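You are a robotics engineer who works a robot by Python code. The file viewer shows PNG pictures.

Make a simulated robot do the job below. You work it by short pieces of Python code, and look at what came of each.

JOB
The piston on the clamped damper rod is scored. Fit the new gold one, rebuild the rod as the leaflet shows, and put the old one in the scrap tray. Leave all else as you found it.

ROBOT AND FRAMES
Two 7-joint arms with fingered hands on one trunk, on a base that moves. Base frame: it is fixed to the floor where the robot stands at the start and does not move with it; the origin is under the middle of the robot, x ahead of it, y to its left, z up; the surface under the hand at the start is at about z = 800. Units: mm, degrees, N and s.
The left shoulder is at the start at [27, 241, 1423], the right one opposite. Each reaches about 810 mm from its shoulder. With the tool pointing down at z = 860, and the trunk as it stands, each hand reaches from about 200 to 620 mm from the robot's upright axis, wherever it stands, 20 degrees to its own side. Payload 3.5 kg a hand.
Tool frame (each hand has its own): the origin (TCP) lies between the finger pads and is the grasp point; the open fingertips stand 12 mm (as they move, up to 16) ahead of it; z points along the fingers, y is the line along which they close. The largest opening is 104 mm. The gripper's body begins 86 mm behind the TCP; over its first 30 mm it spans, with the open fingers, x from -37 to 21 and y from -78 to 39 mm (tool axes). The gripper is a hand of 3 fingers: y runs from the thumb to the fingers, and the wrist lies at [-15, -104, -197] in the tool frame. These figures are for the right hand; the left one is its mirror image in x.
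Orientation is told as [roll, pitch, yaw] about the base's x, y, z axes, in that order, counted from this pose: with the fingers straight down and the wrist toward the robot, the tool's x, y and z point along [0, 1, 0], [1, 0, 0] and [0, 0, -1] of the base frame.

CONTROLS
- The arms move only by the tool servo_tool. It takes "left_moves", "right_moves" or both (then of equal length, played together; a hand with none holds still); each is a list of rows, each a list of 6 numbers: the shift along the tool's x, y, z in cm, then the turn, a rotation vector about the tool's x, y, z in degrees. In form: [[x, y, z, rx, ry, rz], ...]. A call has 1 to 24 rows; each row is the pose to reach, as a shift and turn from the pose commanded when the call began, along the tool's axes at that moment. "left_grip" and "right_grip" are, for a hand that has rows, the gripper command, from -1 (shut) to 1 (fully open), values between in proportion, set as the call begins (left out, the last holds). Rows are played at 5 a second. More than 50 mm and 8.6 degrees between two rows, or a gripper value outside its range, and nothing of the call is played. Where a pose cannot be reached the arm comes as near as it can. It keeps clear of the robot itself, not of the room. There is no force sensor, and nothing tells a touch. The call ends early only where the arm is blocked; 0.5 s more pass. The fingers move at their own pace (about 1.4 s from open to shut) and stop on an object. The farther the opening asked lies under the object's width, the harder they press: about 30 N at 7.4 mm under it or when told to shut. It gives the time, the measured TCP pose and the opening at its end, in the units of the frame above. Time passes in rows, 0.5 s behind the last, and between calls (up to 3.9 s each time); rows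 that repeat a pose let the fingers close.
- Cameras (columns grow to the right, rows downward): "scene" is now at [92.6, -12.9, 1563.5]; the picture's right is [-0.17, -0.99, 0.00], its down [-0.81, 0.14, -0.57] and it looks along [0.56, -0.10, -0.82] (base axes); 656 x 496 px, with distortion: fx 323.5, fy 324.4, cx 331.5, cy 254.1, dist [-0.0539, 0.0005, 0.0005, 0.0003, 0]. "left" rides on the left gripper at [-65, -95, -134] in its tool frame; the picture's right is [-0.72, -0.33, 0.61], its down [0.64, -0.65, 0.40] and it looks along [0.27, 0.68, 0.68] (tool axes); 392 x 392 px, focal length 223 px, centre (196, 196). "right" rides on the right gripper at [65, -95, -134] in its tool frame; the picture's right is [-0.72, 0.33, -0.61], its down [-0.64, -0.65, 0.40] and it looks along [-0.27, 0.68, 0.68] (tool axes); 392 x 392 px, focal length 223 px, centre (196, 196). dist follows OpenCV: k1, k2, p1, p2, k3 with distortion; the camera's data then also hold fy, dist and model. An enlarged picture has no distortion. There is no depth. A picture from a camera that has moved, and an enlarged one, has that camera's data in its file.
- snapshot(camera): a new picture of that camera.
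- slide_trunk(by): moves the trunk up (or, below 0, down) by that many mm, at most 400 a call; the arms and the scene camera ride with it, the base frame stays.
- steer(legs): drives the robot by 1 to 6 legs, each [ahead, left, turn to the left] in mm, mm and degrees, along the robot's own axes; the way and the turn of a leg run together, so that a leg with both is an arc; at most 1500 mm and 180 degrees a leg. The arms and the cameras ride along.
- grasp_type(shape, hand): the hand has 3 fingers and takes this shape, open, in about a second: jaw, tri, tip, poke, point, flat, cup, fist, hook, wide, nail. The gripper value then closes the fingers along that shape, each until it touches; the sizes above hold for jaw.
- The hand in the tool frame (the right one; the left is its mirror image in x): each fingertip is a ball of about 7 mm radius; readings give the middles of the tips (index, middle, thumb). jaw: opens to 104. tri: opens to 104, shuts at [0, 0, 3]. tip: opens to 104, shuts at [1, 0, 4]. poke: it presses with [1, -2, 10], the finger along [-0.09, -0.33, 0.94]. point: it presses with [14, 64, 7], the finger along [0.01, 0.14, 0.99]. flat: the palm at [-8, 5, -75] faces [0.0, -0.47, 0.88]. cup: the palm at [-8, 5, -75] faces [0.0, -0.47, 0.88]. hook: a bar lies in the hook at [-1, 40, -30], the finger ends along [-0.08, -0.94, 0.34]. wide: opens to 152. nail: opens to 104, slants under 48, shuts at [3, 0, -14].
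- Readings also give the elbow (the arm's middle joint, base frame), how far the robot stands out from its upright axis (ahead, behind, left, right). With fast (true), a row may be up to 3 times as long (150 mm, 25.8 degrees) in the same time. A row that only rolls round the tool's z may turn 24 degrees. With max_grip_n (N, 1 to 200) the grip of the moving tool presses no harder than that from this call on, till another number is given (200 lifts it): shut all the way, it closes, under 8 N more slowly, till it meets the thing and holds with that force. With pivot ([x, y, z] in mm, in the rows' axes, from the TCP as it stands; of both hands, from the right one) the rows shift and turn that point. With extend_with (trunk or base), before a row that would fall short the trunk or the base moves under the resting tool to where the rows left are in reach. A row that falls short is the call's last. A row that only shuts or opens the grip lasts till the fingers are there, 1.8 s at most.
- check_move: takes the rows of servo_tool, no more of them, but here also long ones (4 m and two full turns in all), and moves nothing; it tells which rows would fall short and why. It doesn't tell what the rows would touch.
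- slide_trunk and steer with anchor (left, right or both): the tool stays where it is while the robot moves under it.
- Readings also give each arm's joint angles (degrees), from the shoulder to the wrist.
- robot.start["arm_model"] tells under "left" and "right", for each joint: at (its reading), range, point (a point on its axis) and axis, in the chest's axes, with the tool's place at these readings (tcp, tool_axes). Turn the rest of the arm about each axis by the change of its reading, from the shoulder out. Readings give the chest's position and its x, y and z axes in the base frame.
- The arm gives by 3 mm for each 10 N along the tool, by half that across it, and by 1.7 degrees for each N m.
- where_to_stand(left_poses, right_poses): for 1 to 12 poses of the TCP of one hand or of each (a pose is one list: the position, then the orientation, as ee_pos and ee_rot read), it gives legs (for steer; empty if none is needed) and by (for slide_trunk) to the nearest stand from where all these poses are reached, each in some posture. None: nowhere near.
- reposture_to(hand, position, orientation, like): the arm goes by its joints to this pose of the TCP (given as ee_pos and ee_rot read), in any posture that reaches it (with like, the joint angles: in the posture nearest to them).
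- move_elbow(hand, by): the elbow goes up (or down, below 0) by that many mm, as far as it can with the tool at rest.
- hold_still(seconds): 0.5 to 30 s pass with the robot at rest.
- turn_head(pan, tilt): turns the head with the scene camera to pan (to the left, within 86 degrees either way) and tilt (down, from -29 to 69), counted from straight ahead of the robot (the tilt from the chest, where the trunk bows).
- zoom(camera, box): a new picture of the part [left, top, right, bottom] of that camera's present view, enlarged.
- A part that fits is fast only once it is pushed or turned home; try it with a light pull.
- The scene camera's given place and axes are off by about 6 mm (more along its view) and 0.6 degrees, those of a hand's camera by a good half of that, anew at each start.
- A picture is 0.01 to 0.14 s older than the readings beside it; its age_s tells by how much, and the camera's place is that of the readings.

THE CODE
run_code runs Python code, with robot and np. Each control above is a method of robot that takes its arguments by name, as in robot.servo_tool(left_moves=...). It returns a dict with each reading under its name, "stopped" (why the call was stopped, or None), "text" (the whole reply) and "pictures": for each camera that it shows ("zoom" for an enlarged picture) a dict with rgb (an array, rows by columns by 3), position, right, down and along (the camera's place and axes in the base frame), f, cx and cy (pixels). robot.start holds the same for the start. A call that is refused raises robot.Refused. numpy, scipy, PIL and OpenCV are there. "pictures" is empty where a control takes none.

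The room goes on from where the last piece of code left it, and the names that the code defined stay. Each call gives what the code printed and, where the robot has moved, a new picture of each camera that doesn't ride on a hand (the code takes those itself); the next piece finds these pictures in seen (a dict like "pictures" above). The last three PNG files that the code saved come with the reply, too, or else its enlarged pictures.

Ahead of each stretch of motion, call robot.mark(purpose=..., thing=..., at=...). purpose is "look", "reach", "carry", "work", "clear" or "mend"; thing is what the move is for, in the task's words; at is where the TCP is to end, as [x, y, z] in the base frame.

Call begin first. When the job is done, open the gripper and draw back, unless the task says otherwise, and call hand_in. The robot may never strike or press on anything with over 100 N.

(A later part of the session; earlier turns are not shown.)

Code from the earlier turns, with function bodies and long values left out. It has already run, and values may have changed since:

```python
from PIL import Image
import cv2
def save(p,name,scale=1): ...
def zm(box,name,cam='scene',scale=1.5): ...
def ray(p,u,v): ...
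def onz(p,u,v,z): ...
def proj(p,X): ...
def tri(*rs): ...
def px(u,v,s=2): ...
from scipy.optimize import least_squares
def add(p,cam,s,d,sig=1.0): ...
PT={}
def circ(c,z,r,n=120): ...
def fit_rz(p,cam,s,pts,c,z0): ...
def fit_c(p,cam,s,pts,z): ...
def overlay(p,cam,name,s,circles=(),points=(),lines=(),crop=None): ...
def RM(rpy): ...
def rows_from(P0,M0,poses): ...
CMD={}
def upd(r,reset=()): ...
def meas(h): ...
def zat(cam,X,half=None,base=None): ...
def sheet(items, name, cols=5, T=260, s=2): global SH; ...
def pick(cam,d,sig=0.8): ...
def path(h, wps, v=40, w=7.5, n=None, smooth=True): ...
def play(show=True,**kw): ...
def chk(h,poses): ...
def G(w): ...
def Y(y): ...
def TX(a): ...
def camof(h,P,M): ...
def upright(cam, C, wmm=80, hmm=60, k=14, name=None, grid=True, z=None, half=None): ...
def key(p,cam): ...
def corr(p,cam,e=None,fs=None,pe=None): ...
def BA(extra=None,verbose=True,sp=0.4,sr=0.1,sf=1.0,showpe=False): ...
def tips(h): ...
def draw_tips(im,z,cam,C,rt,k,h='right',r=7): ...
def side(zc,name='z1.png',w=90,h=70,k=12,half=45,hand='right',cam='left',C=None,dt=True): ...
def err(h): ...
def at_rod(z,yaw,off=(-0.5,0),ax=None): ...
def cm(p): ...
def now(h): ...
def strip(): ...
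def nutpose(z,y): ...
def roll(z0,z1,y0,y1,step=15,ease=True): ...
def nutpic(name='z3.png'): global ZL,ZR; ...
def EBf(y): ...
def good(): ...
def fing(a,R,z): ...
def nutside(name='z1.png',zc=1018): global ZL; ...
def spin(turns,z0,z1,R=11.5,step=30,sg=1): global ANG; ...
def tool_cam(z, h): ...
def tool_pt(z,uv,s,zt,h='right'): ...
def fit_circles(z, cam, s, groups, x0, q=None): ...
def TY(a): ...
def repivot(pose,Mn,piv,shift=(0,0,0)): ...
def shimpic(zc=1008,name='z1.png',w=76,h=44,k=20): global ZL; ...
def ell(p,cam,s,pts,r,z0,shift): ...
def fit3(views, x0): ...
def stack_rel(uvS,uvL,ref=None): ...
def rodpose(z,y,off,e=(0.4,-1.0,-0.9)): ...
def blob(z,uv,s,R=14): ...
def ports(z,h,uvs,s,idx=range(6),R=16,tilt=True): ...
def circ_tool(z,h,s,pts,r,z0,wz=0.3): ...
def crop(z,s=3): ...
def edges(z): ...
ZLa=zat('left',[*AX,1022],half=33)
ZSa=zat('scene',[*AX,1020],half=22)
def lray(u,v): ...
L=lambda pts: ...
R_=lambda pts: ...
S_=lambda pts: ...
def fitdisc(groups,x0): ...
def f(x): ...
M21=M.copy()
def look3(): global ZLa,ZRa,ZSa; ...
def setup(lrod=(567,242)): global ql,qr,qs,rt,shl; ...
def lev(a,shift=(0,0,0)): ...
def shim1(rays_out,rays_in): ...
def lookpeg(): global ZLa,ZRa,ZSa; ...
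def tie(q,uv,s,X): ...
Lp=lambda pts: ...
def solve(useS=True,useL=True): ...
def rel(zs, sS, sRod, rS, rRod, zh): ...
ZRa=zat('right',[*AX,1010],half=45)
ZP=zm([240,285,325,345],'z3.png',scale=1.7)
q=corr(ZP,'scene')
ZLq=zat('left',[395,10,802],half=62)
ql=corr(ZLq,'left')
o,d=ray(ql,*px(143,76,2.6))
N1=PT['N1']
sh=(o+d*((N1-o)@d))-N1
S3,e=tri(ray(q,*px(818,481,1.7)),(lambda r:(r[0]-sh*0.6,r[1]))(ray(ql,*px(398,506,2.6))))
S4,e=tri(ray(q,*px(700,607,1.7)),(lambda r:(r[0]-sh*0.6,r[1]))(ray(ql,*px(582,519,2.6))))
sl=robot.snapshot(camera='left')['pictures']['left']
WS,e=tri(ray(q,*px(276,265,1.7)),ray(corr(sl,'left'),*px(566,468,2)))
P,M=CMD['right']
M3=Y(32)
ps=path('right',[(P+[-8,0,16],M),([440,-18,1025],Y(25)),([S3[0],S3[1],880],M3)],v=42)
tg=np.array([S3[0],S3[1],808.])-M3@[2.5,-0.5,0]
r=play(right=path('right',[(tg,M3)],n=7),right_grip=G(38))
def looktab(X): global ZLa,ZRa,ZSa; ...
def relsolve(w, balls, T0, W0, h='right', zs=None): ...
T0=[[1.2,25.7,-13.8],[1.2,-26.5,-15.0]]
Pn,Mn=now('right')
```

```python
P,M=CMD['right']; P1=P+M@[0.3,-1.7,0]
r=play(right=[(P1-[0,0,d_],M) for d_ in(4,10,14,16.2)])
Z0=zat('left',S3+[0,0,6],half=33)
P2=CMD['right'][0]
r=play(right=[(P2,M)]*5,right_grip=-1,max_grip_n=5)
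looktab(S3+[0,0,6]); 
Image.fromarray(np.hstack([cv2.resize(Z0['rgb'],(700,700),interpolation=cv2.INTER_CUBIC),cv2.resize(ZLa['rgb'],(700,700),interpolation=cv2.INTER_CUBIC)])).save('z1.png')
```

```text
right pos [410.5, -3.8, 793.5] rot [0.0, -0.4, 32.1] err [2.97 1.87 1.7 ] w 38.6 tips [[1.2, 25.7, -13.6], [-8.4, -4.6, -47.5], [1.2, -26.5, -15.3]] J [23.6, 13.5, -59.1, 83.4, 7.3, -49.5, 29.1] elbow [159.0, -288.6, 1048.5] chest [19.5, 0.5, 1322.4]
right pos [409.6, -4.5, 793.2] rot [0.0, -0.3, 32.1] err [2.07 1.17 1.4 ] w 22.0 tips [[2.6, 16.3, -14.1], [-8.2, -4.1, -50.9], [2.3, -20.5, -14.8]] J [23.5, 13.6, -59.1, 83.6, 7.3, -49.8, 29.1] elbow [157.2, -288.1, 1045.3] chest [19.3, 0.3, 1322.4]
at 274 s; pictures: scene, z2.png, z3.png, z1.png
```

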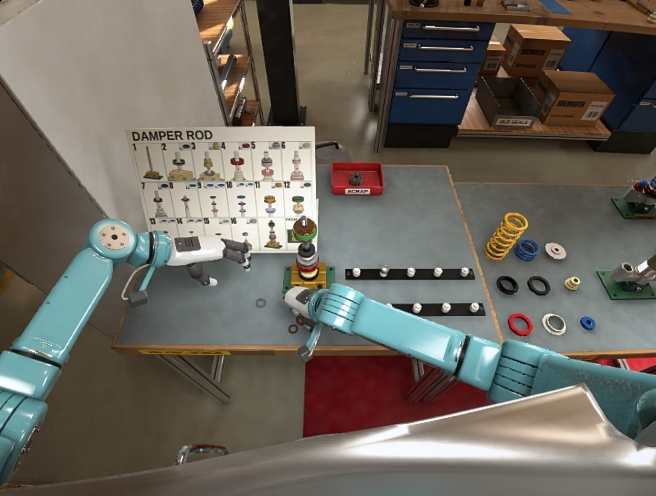

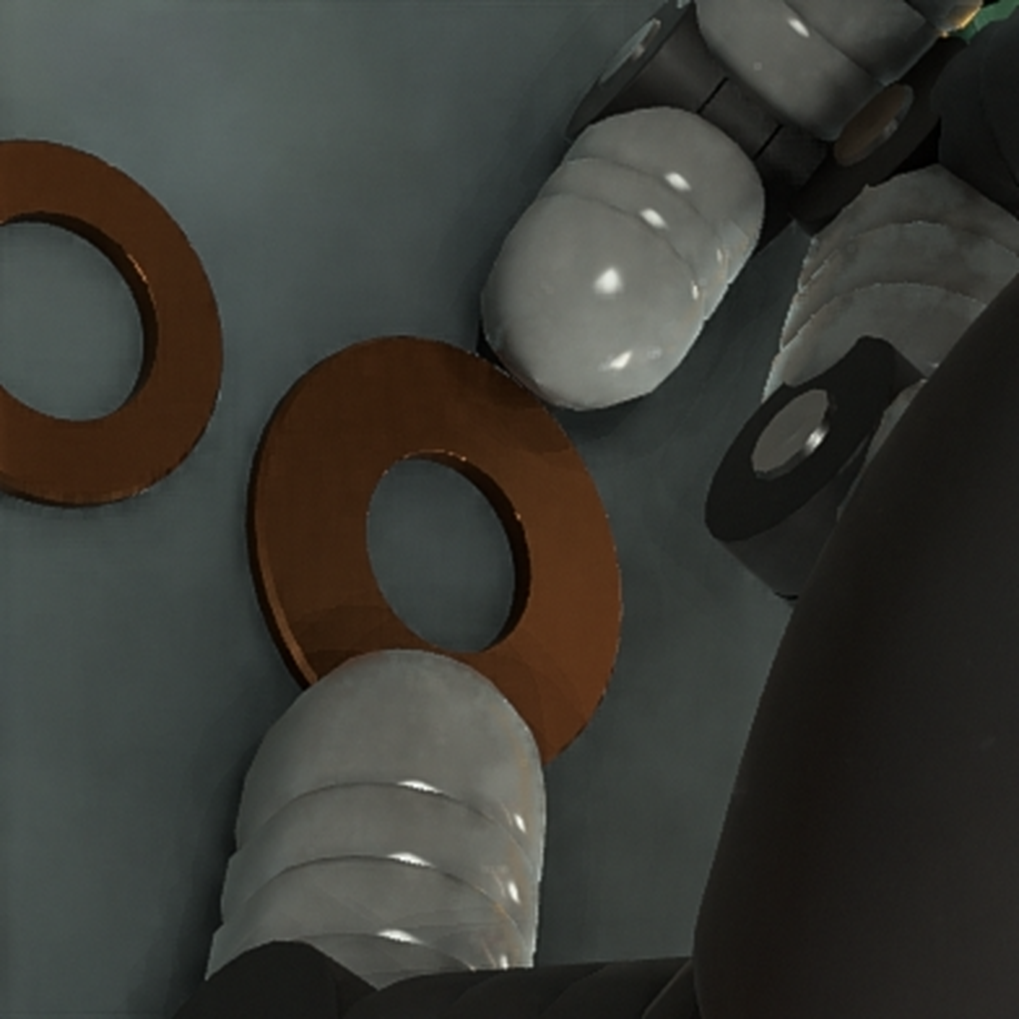

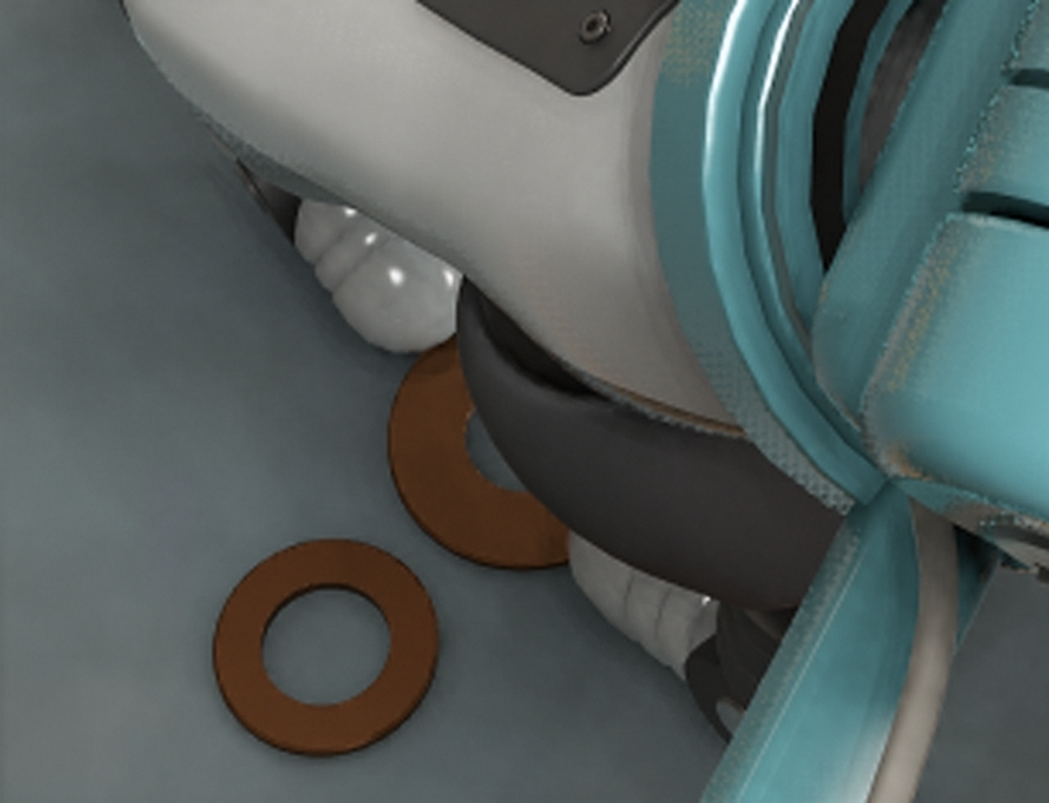

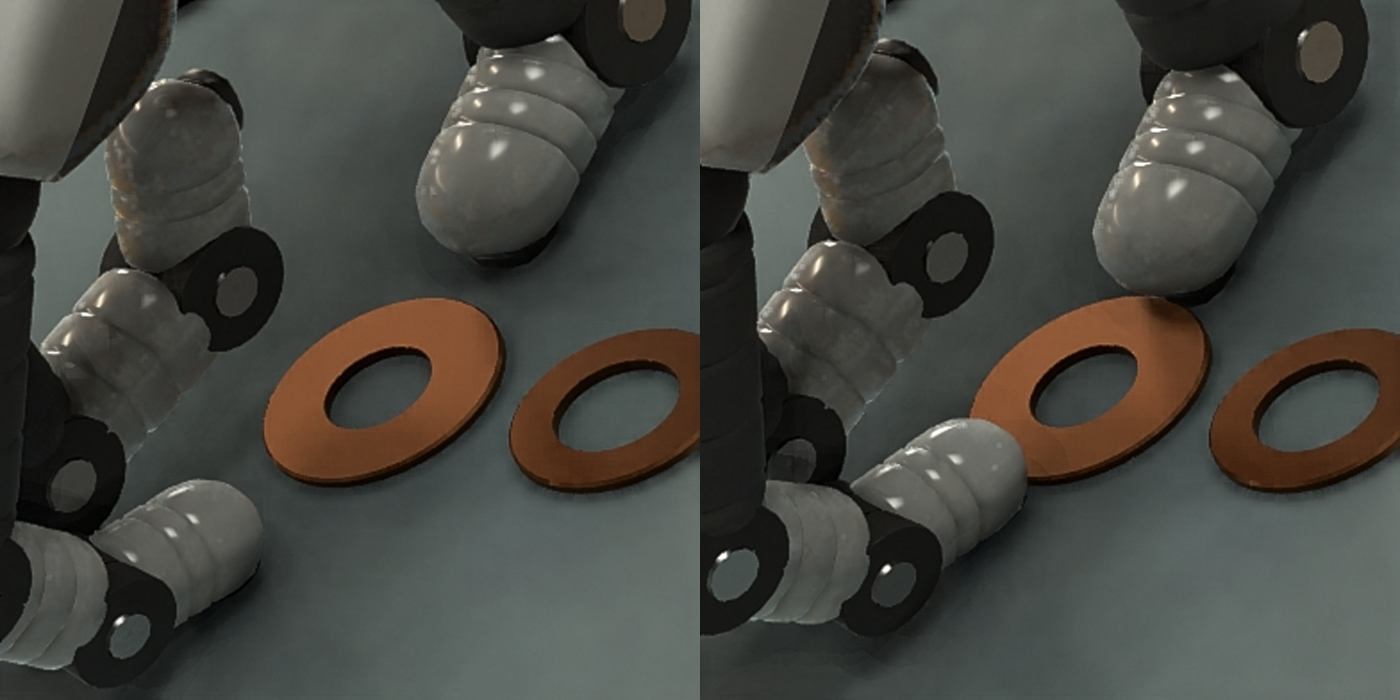

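```python
P,M=CMD['right']; S3_PICK=(P.copy(),M.copy())
robot.mark(purpose='carry',thing='28 mm brown shim',at=[505,-33,1020])
r=play(right=[(P+[0,0,d_],M) for d_ in(3,9,15,18)])
looktab(S3+[0,0,18])
```

```text
right pos [410.9, -4.5, 809.6] rot [0.1, -0.2, 31.9] err [ 3.37  1.17 -0.2 ] w 20.9 tips [[3.4, 17.8, -13.9], [-9.4, -2.5, -57.0], [1.7, -20.2, -13.6]] J [23.8, 14.4, -58.6, 87.5, 8.0, -53.2, 28.9] elbow [158.2, -291.6, 1048.1] chest [19.6, 0.5, 1322.4]
at 275 s; pictures: scene, z1.png, z2.png, z3.png
```

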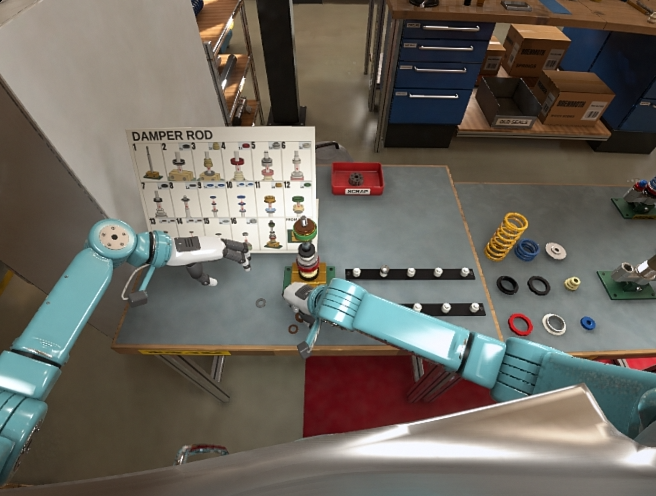

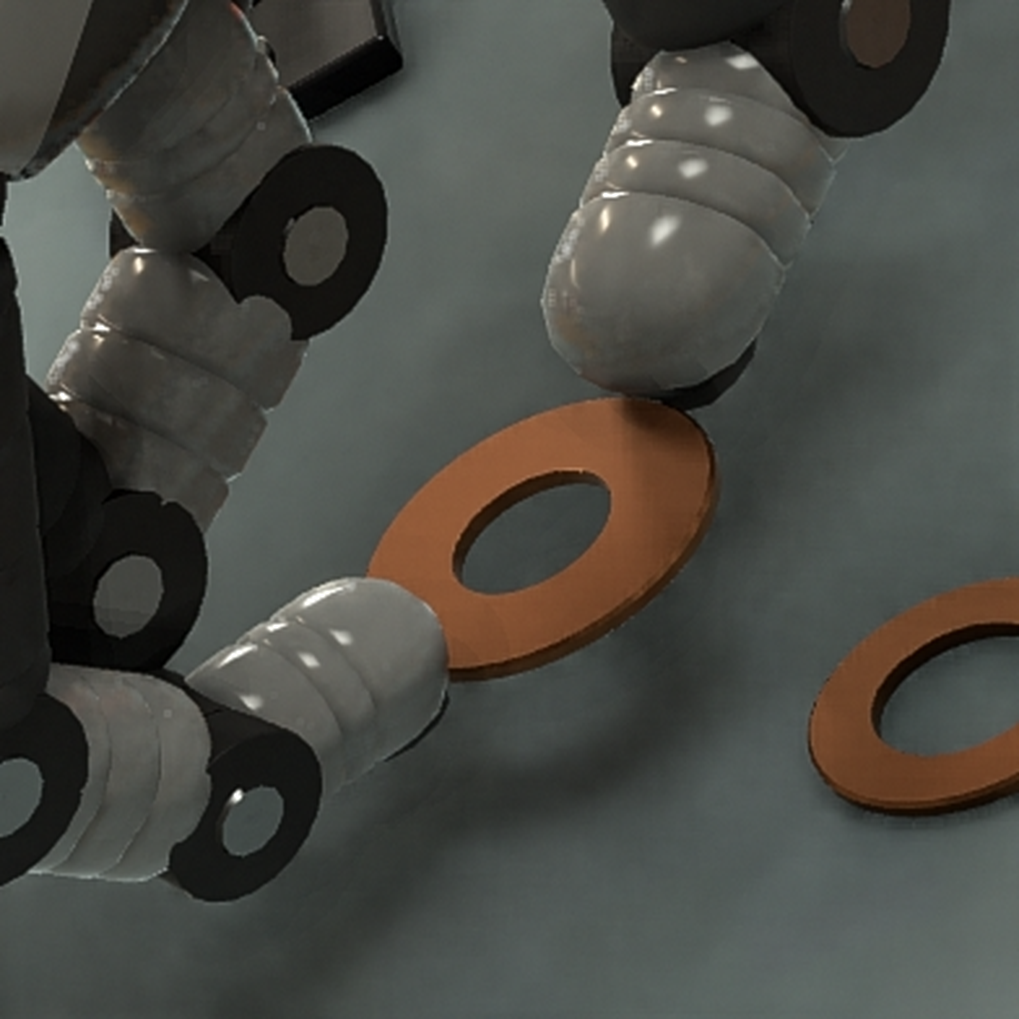

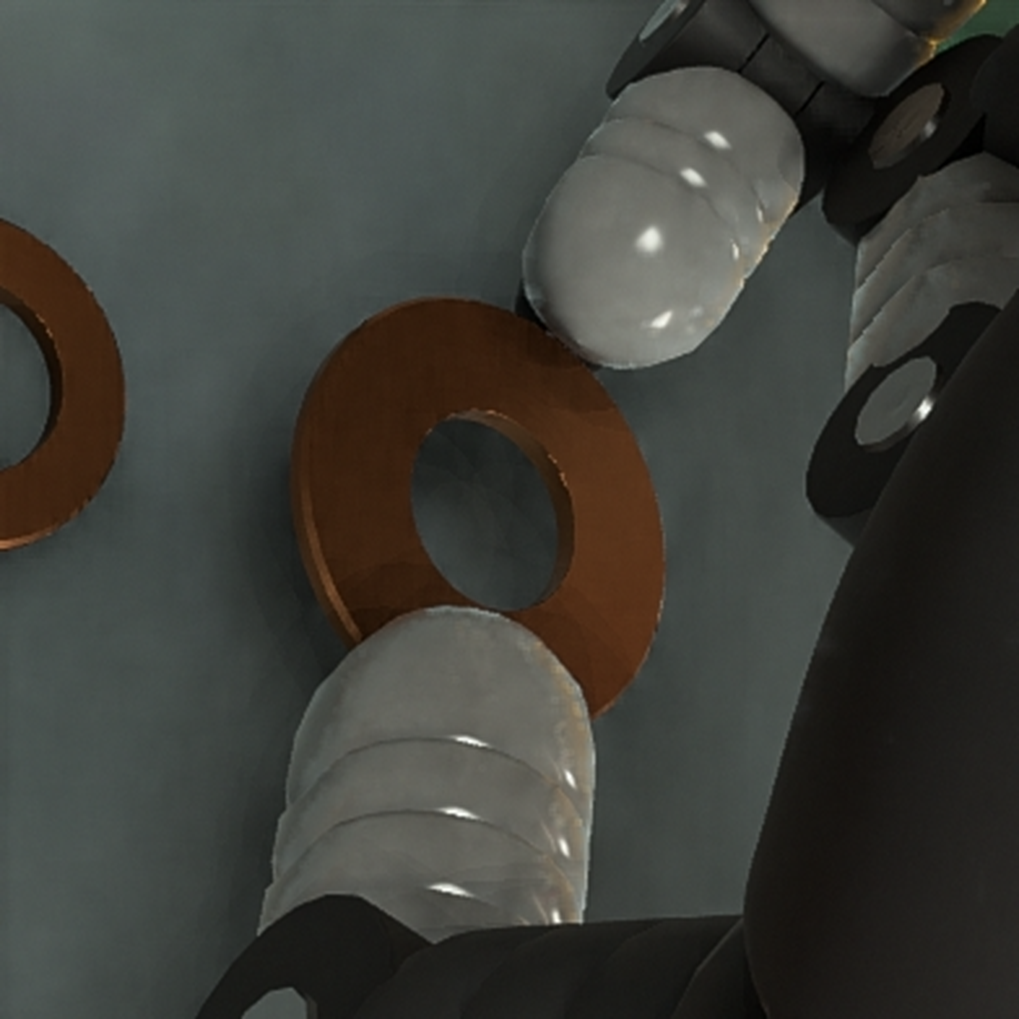

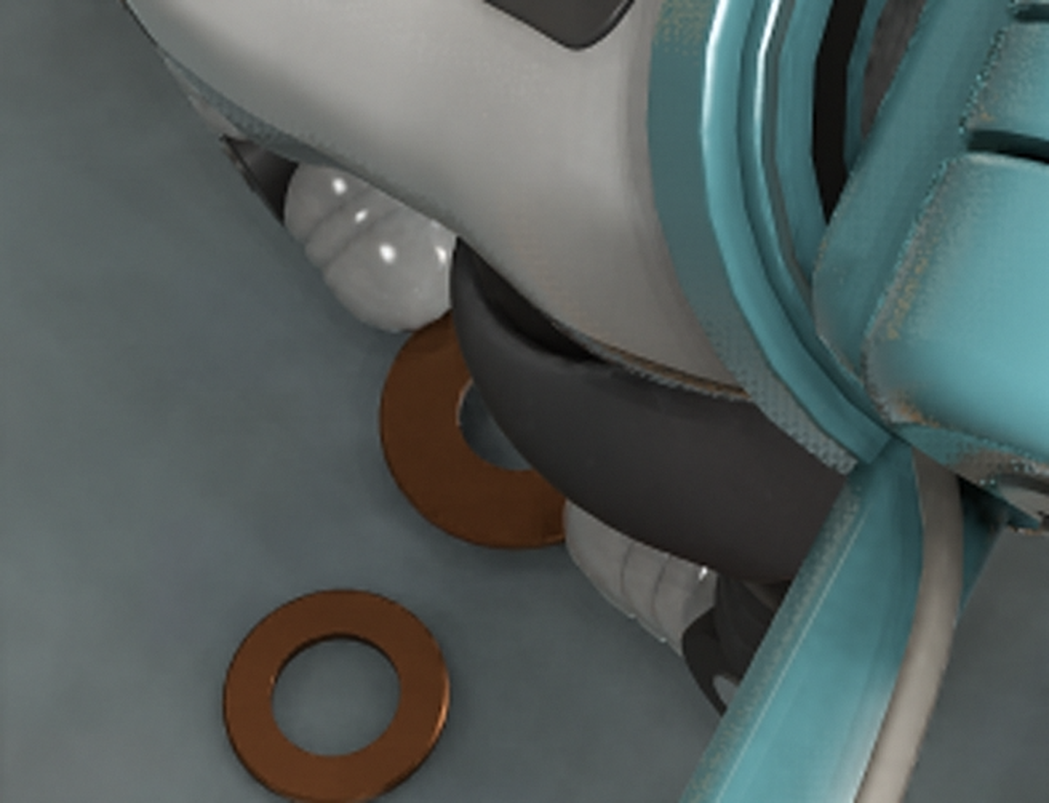

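```python
sc=tool_pt(ZRa,(493,510),2.6,-8.4); print(sc)
tgt=rodpose(1024.2,21,(sc[0],sc[1]),e=(0.8,0,0.3))
ps=path('right',[([412,-8,900],Y(30)),([432,-16,1005],Y(26)),([470,-27,1038],Y(22)),(tgt[0]+[-3,0,10],Y(21)),tgt],v=28)
print(np.array([p for p,_ in ps]).round(0))
r=play(right=ps)
look3()
```

```text
[ 2.78 -0.74 -8.4 ]
[[ 408.   -6.  814.]
 [ 408.   -6.  827.]
 [ 409.   -6.  849.]
 [ 410.   -7.  876.]
 [ 412.   -8.  903.]
 [ 415.   -9.  931.]
 [ 419.  -11.  959.]
 [ 425.  -13.  985.]
 [ 433.  -16. 1008.]
 [ 452.  -22. 1030.]
 [ 476.  -29. 1038.]
 [ 499.  -35. 1035.]
 [ 505.  -36. 1029.]
 [ 506.  -36. 1024.]]
right pos [506.6, -35.9, 1024.8] rot [0.1, -0.2, 20.8] err [0.21 0.13 0.9 ] w 20.8 tips [[3.0, 16.7, -12.8], [-9.4, -2.5, -57.0], [1.7, -20.2, -13.6]] J [43.4, 11.9, -44.3, 100.0, 20.7, -86.3, 28.8] elbow [246.4, -283.3, 1109.2] chest [19.5, 0.4, 1322.7]
at 278 s; pictures: scene, z1.png, z2.png, z3.png
```

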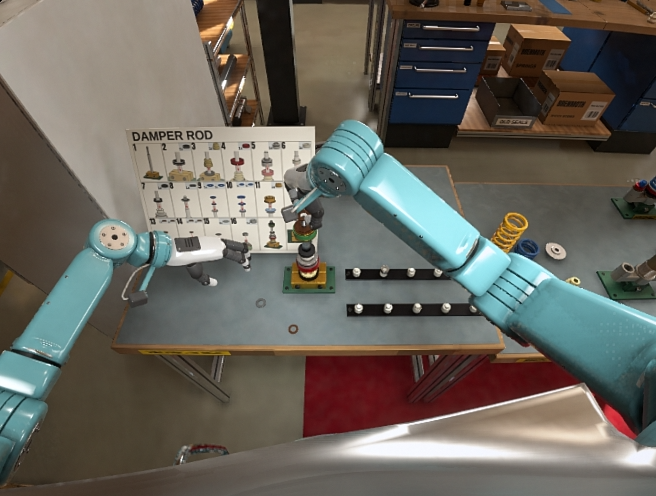

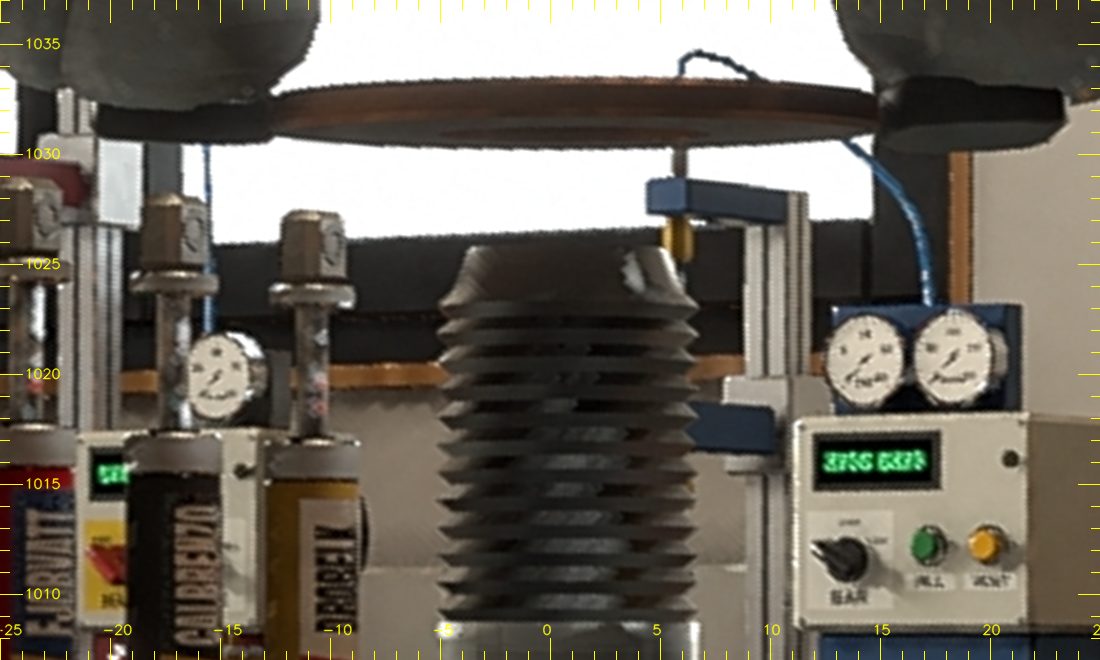

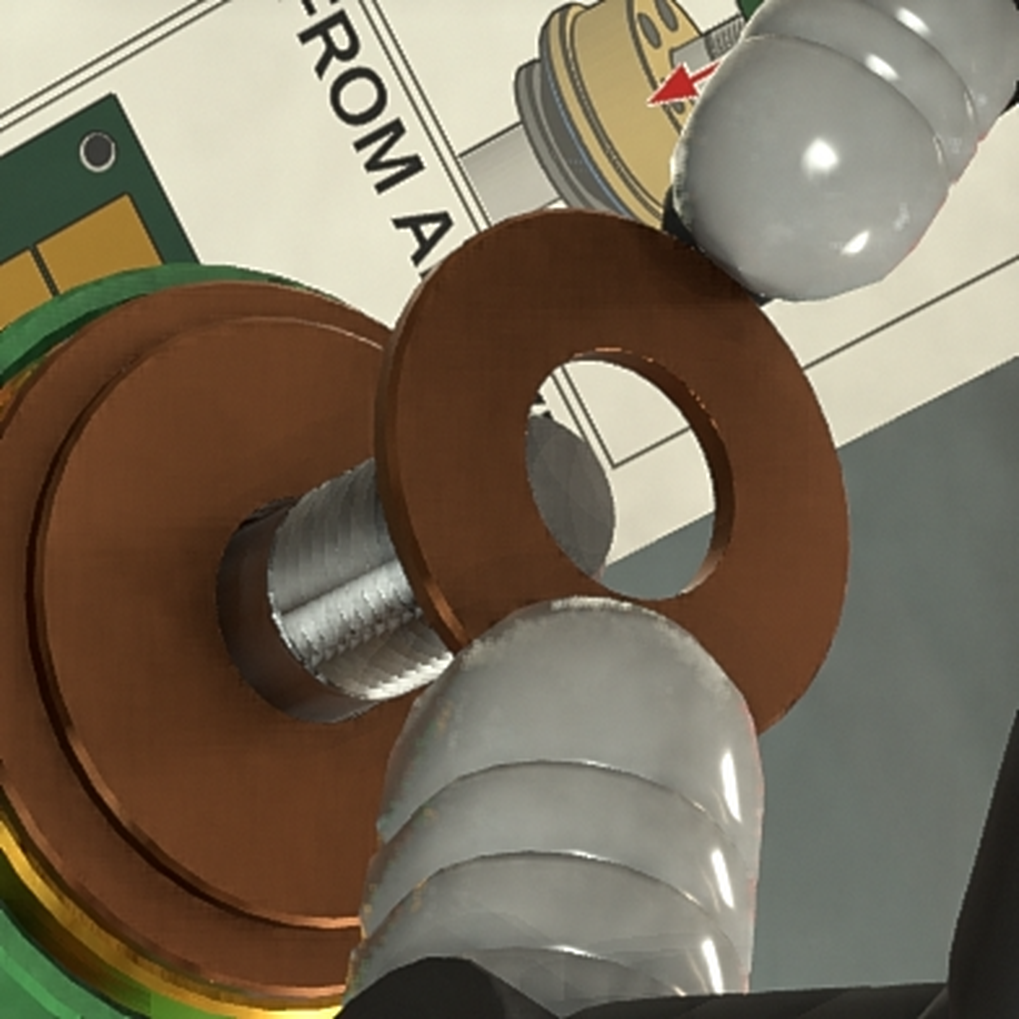

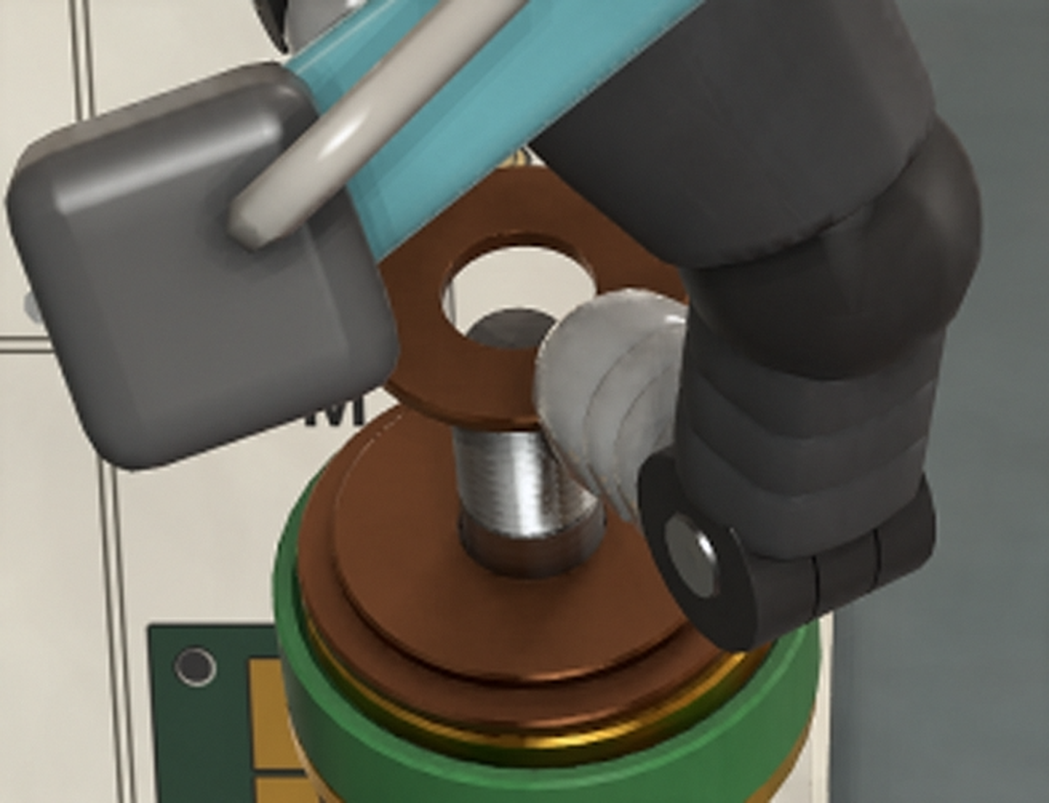

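```python
SROD=[([(466,346),(480,321),(523,308),(560,318)],0,4.3),([(461,525),(607,520),(530,577),(480,560),(590,558)],-22.6,6.3)]
rel(None,[([(441,292),(599,285),(522,229),(518,349),(463,250),(465,330),(578,246)],0,6.3)],SROD,
    [([(526,450),(734,490),(605,348),(655,600),(556,372),(690,385),(565,555),(712,570)],0,6.3)],
    [([(540,415),(585,440),(615,515),(605,562),(603,470)],0,4.3)],5.1+1.75)
```

```text
scene [-0.49 -0.46] res 0.29 0.44
right [-0.5  -0.38] res 0.2 0.16
at 278 s; pictures: none, as the robot has not moved
```

```python
P,M=CMD['right']; P1=P+M21@[0.45,0.35,0]
r=play(right=[(P1-[0,0,d_],M) for d_ in(1.5,4,6.0)])
look3()
```

```text
right pos [507.6, -36.2, 1020.2] rot [0.0, -0.2, 20.7] err [ 1.05 -0.71  2.3 ] w 20.8 tips [[3.0, 16.7, -12.8], [-9.4, -2.5, -57.0], [1.7, -20.2, -13.6]] J [42.9, 11.8, -44.5, 99.5, 20.2, -85.5, 28.9] elbow [248.2, -283.1, 1108.1] chest [19.5, 0.5, 1322.7]
at 279 s; pictures: scene, z1.png, z2.png, z3.png
```

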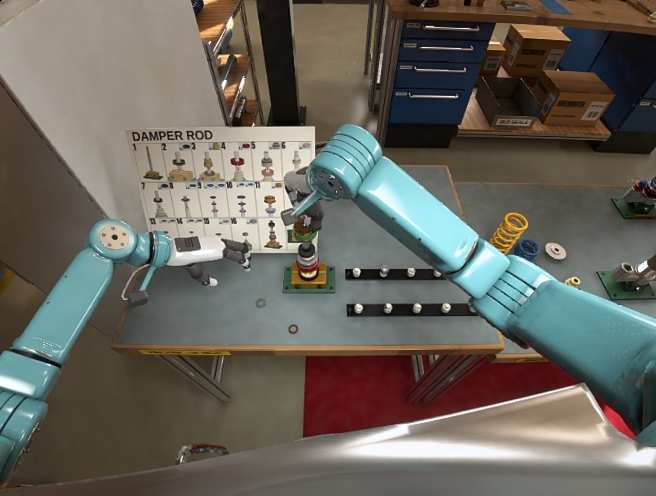

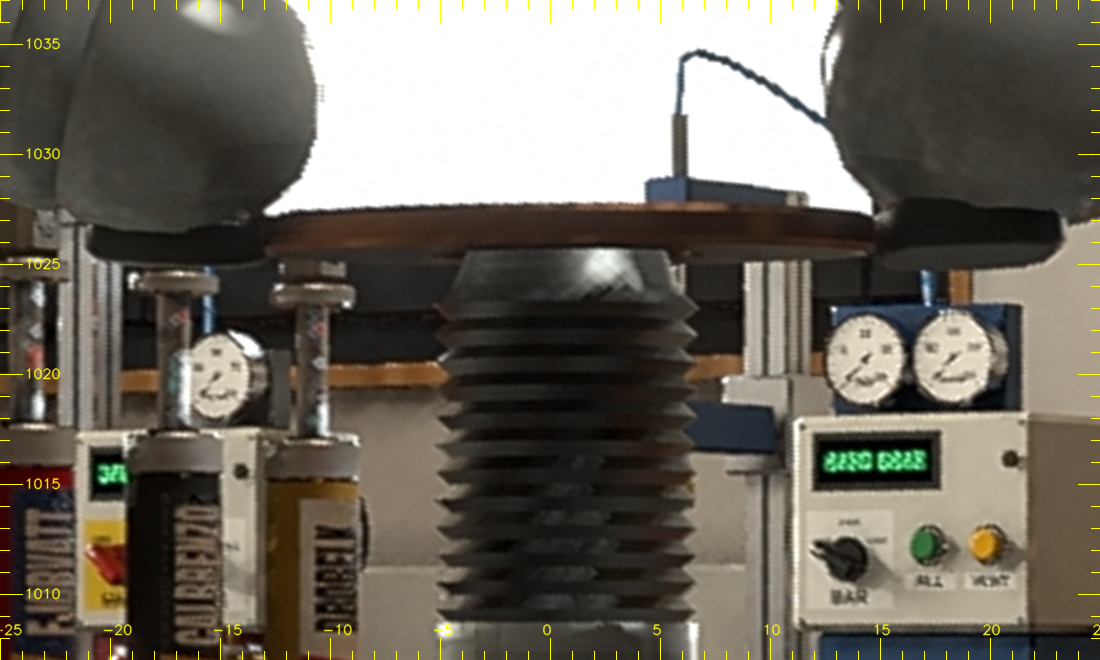

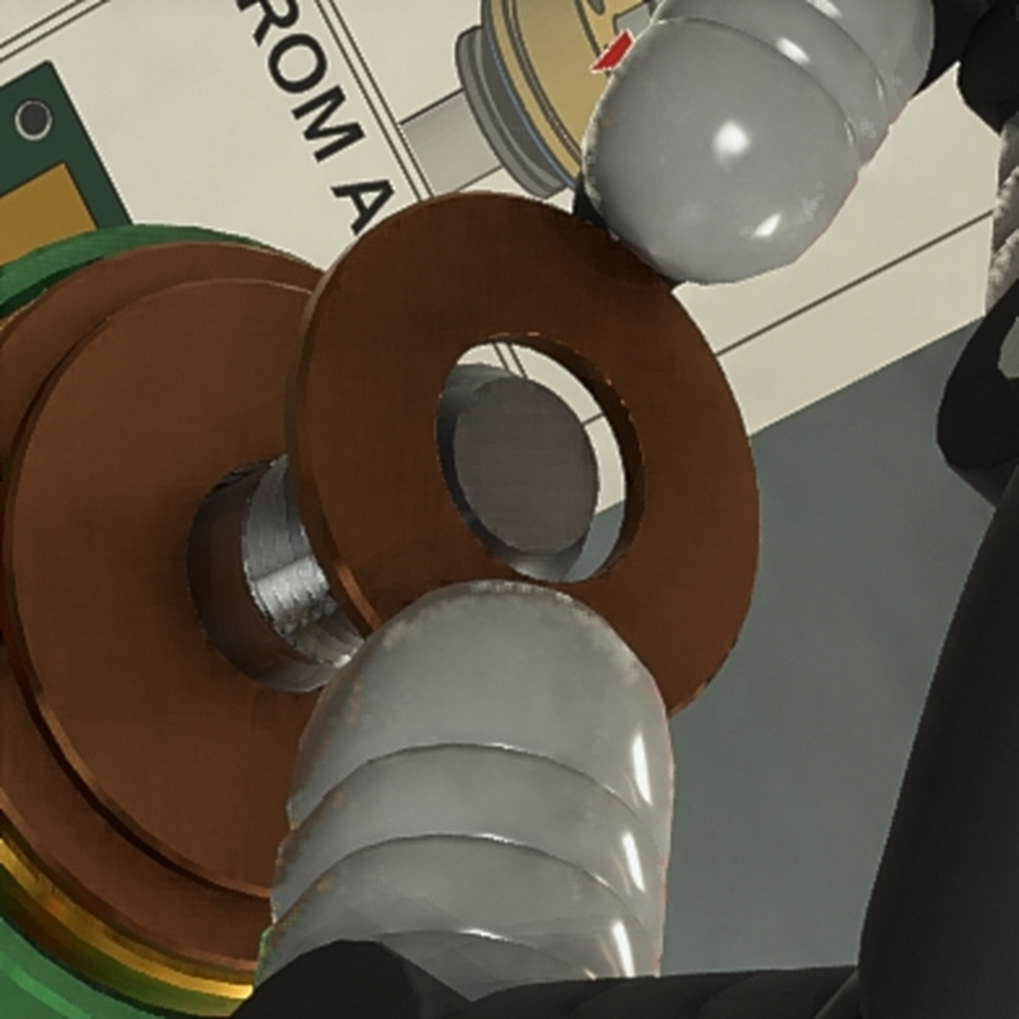

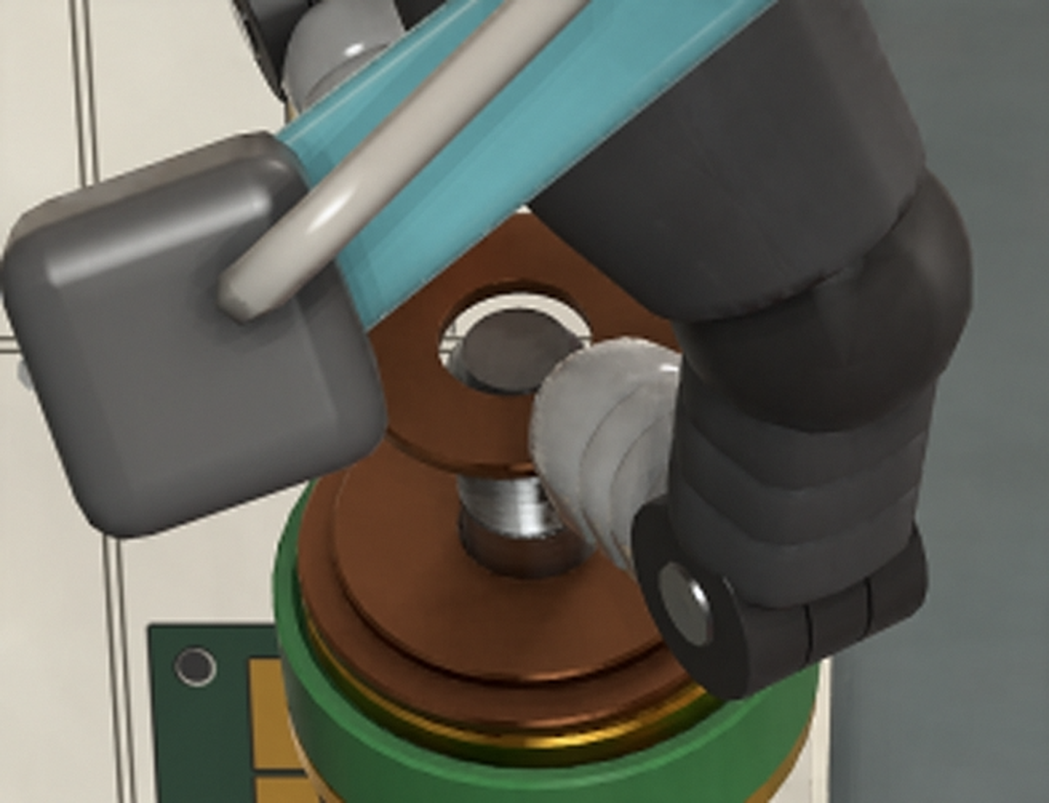

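```python
P,M=CMD['right']; P1=P+M21@[-0.1,0.05,0]-[0,0,1.7]; S3_REL=(P1.copy(),M.copy()); S3_SC=sc.copy()
r=play(right=[(P1,M)],show=False)
a=upright('left',[*PT['rod'][:2],1022],50,30,22,half=33)[0]; Image.fromarray(a).save('z2.png')
robot.mark(purpose='clear',thing='28 mm brown shim',at=P1.round(0).tolist())
r=play(right=[(P1,M)]*2,right_grip=G(32))
side(1012,'z1.png',w=76,h=44,k=14,dt=False)
```

```text
right pos [507.1, -36.7, 1018.8] rot [0.0, -0.2, 20.7] err [ 0.47 -1.14  2.6 ] w 31.1 tips [[1.9, 23.9, -12.4], [-9.2, -4.1, -48.3], [1.6, -24.2, -14.5]] J [42.8, 11.8, -44.6, 99.5, 20.2, -85.3, 28.8] elbow [247.1, -281.2, 1108.1] chest [19.5, 0.5, 1322.7]
at 281 s; pictures: scene, z2.png, z1.png
```

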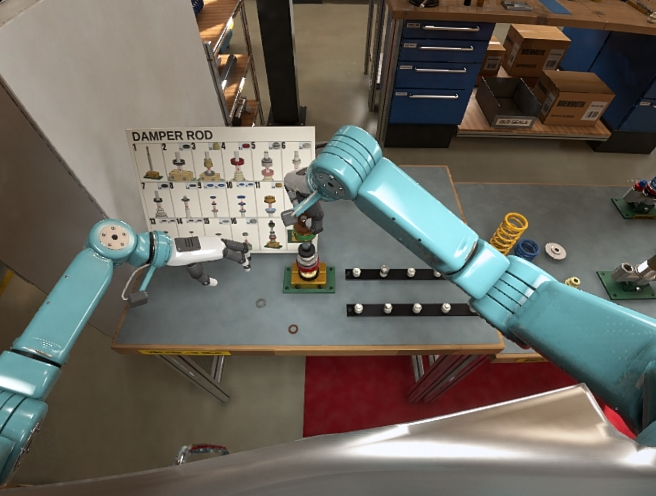

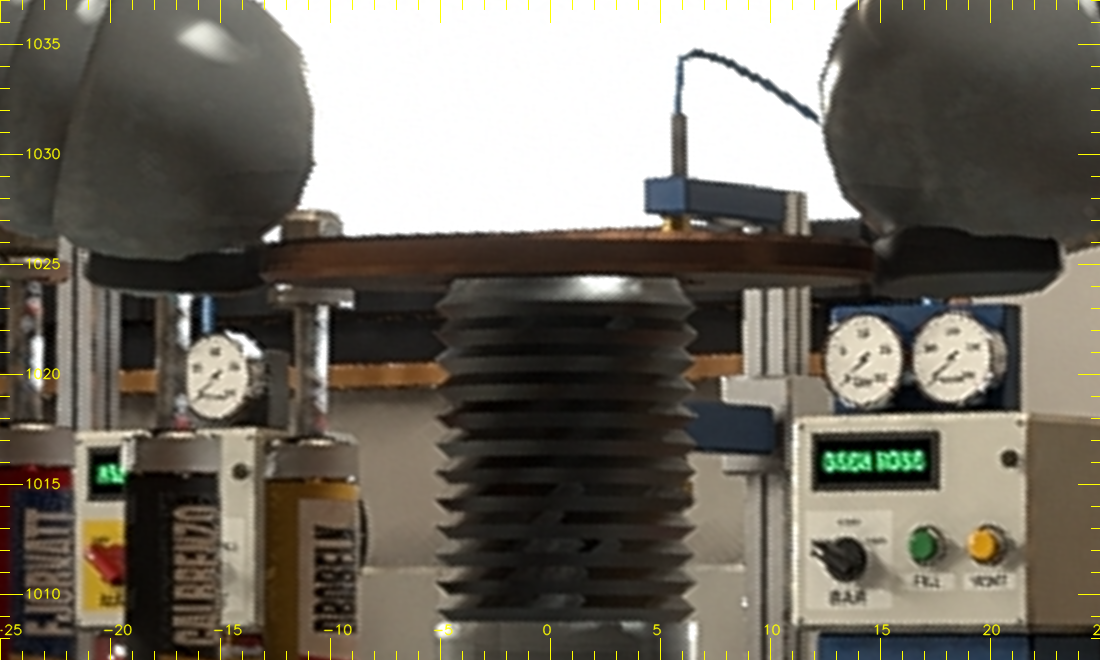

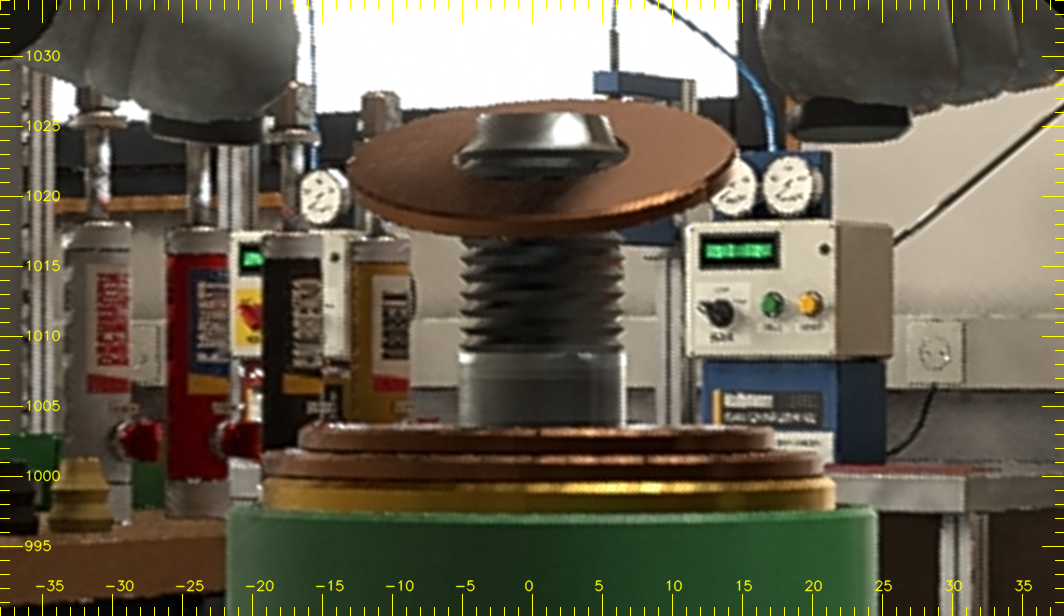

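```python
P,M=CMD['right']; A=P+M@[-13,0,0]
robot.mark(purpose='mend',thing='28 mm brown shim',at=(A-[0,0,3.5]).round(0).tolist())
r=play(right=[(P+[0,0,4.5],M),(P+M@[-8,0,0]+[0,0,6],M),(A+[0,0,5.5],M)],right_grip=G(6),show=False)
a=side(1018,None,w=60,h=34,k=14,dt=False)
r=play(right=[(A+[0,0,d_],M) for d_ in(3,0,-2.5,-3.5)])
b=side(1012,None,w=60,h=44,k=14,dt=False); Image.fromarray(np.vstack([a,b])).save('z1.png')
```

```text
right pos [512.1, -47.6, 1013.7] rot [0.0, -0.2, 20.7] err [0.81 0.1  1.  ] w 7.3 tips [[3.7, 10.1, -13.7], [-8.9, -4.2, -47.1], [3.0, -10.5, -14.4]] J [42.4, 13.3, -43.6, 99.3, 21.2, -84.1, 27.6] elbow [242.0, -291.0, 1106.0] chest [19.5, 0.5, 1322.7]
at 283 s; pictures: scene, z1.png
```

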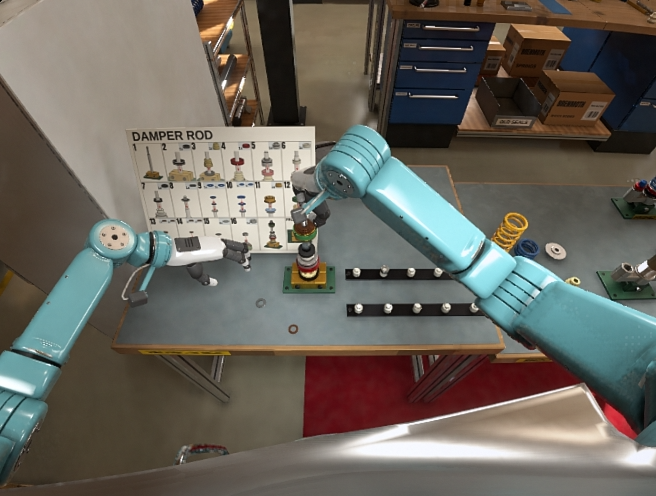

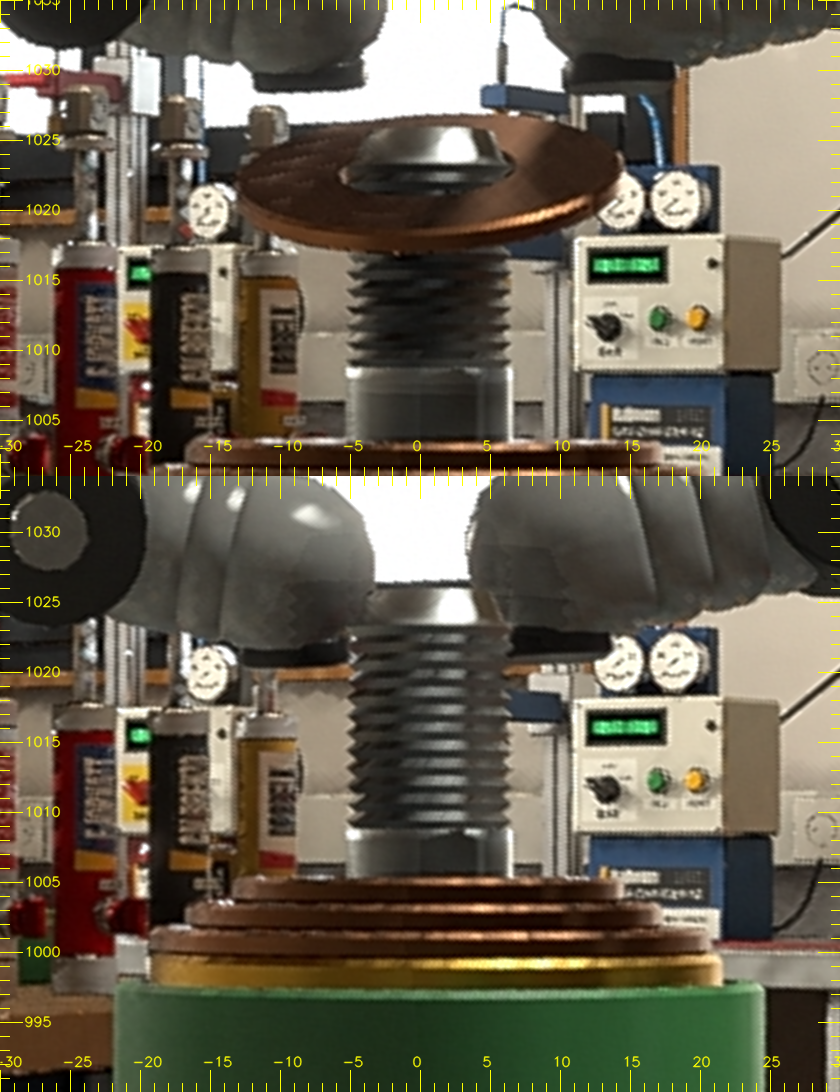

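```python
P,M=CMD['right']; DP=S3_PICK[0]-S3
pick=S4+DP
robot.mark(purpose='mend',thing='22 mm brown shim',at=pick.round(0).tolist())
ps=path('right',[(P+[-5,-1,20],M),([440,-22,1020],Y(25)),(pick+[4,-3,110],M3),(pick+[0,0,9],M3)],v=42); print(np.array([p for p,_ in ps]).round(0))
r=play(right=ps[:4],show=False) if False else None
r=play(right=ps,right_grip=G(32))
looktab(S4+[0,0,5])
```

```text
[[ 510.  -48. 1023.]
 [ 500.  -48. 1032.]
 [ 462.  -33. 1026.]
 [ 433.  -18. 1015.]
 [ 415.   -5.  987.]
 [ 401.    7.  947.]
 [ 393.   13.  907.]
 [ 390.   15.  870.]
 [ 389.   16.  833.]
 [ 389.   17.  809.]
 [ 389.   17.  801.]]
right pos [389.0, 15.2, 802.3] rot [-0.1, -0.3, 31.6] err [ 0.49 -1.33  1.47] w 32.0 tips [[1.8, 23.5, -13.6], [-8.9, -4.2, -47.1], [1.9, -24.4, -15.8]] J [22.0, 12.3, -61.0, 87.4, 3.1, -53.8, 33.0] elbow [149.8, -279.3, 1043.5] chest [19.6, 0.6, 1322.2]
at 285 s; pictures: scene, z1.png, z2.png, z3.png
```

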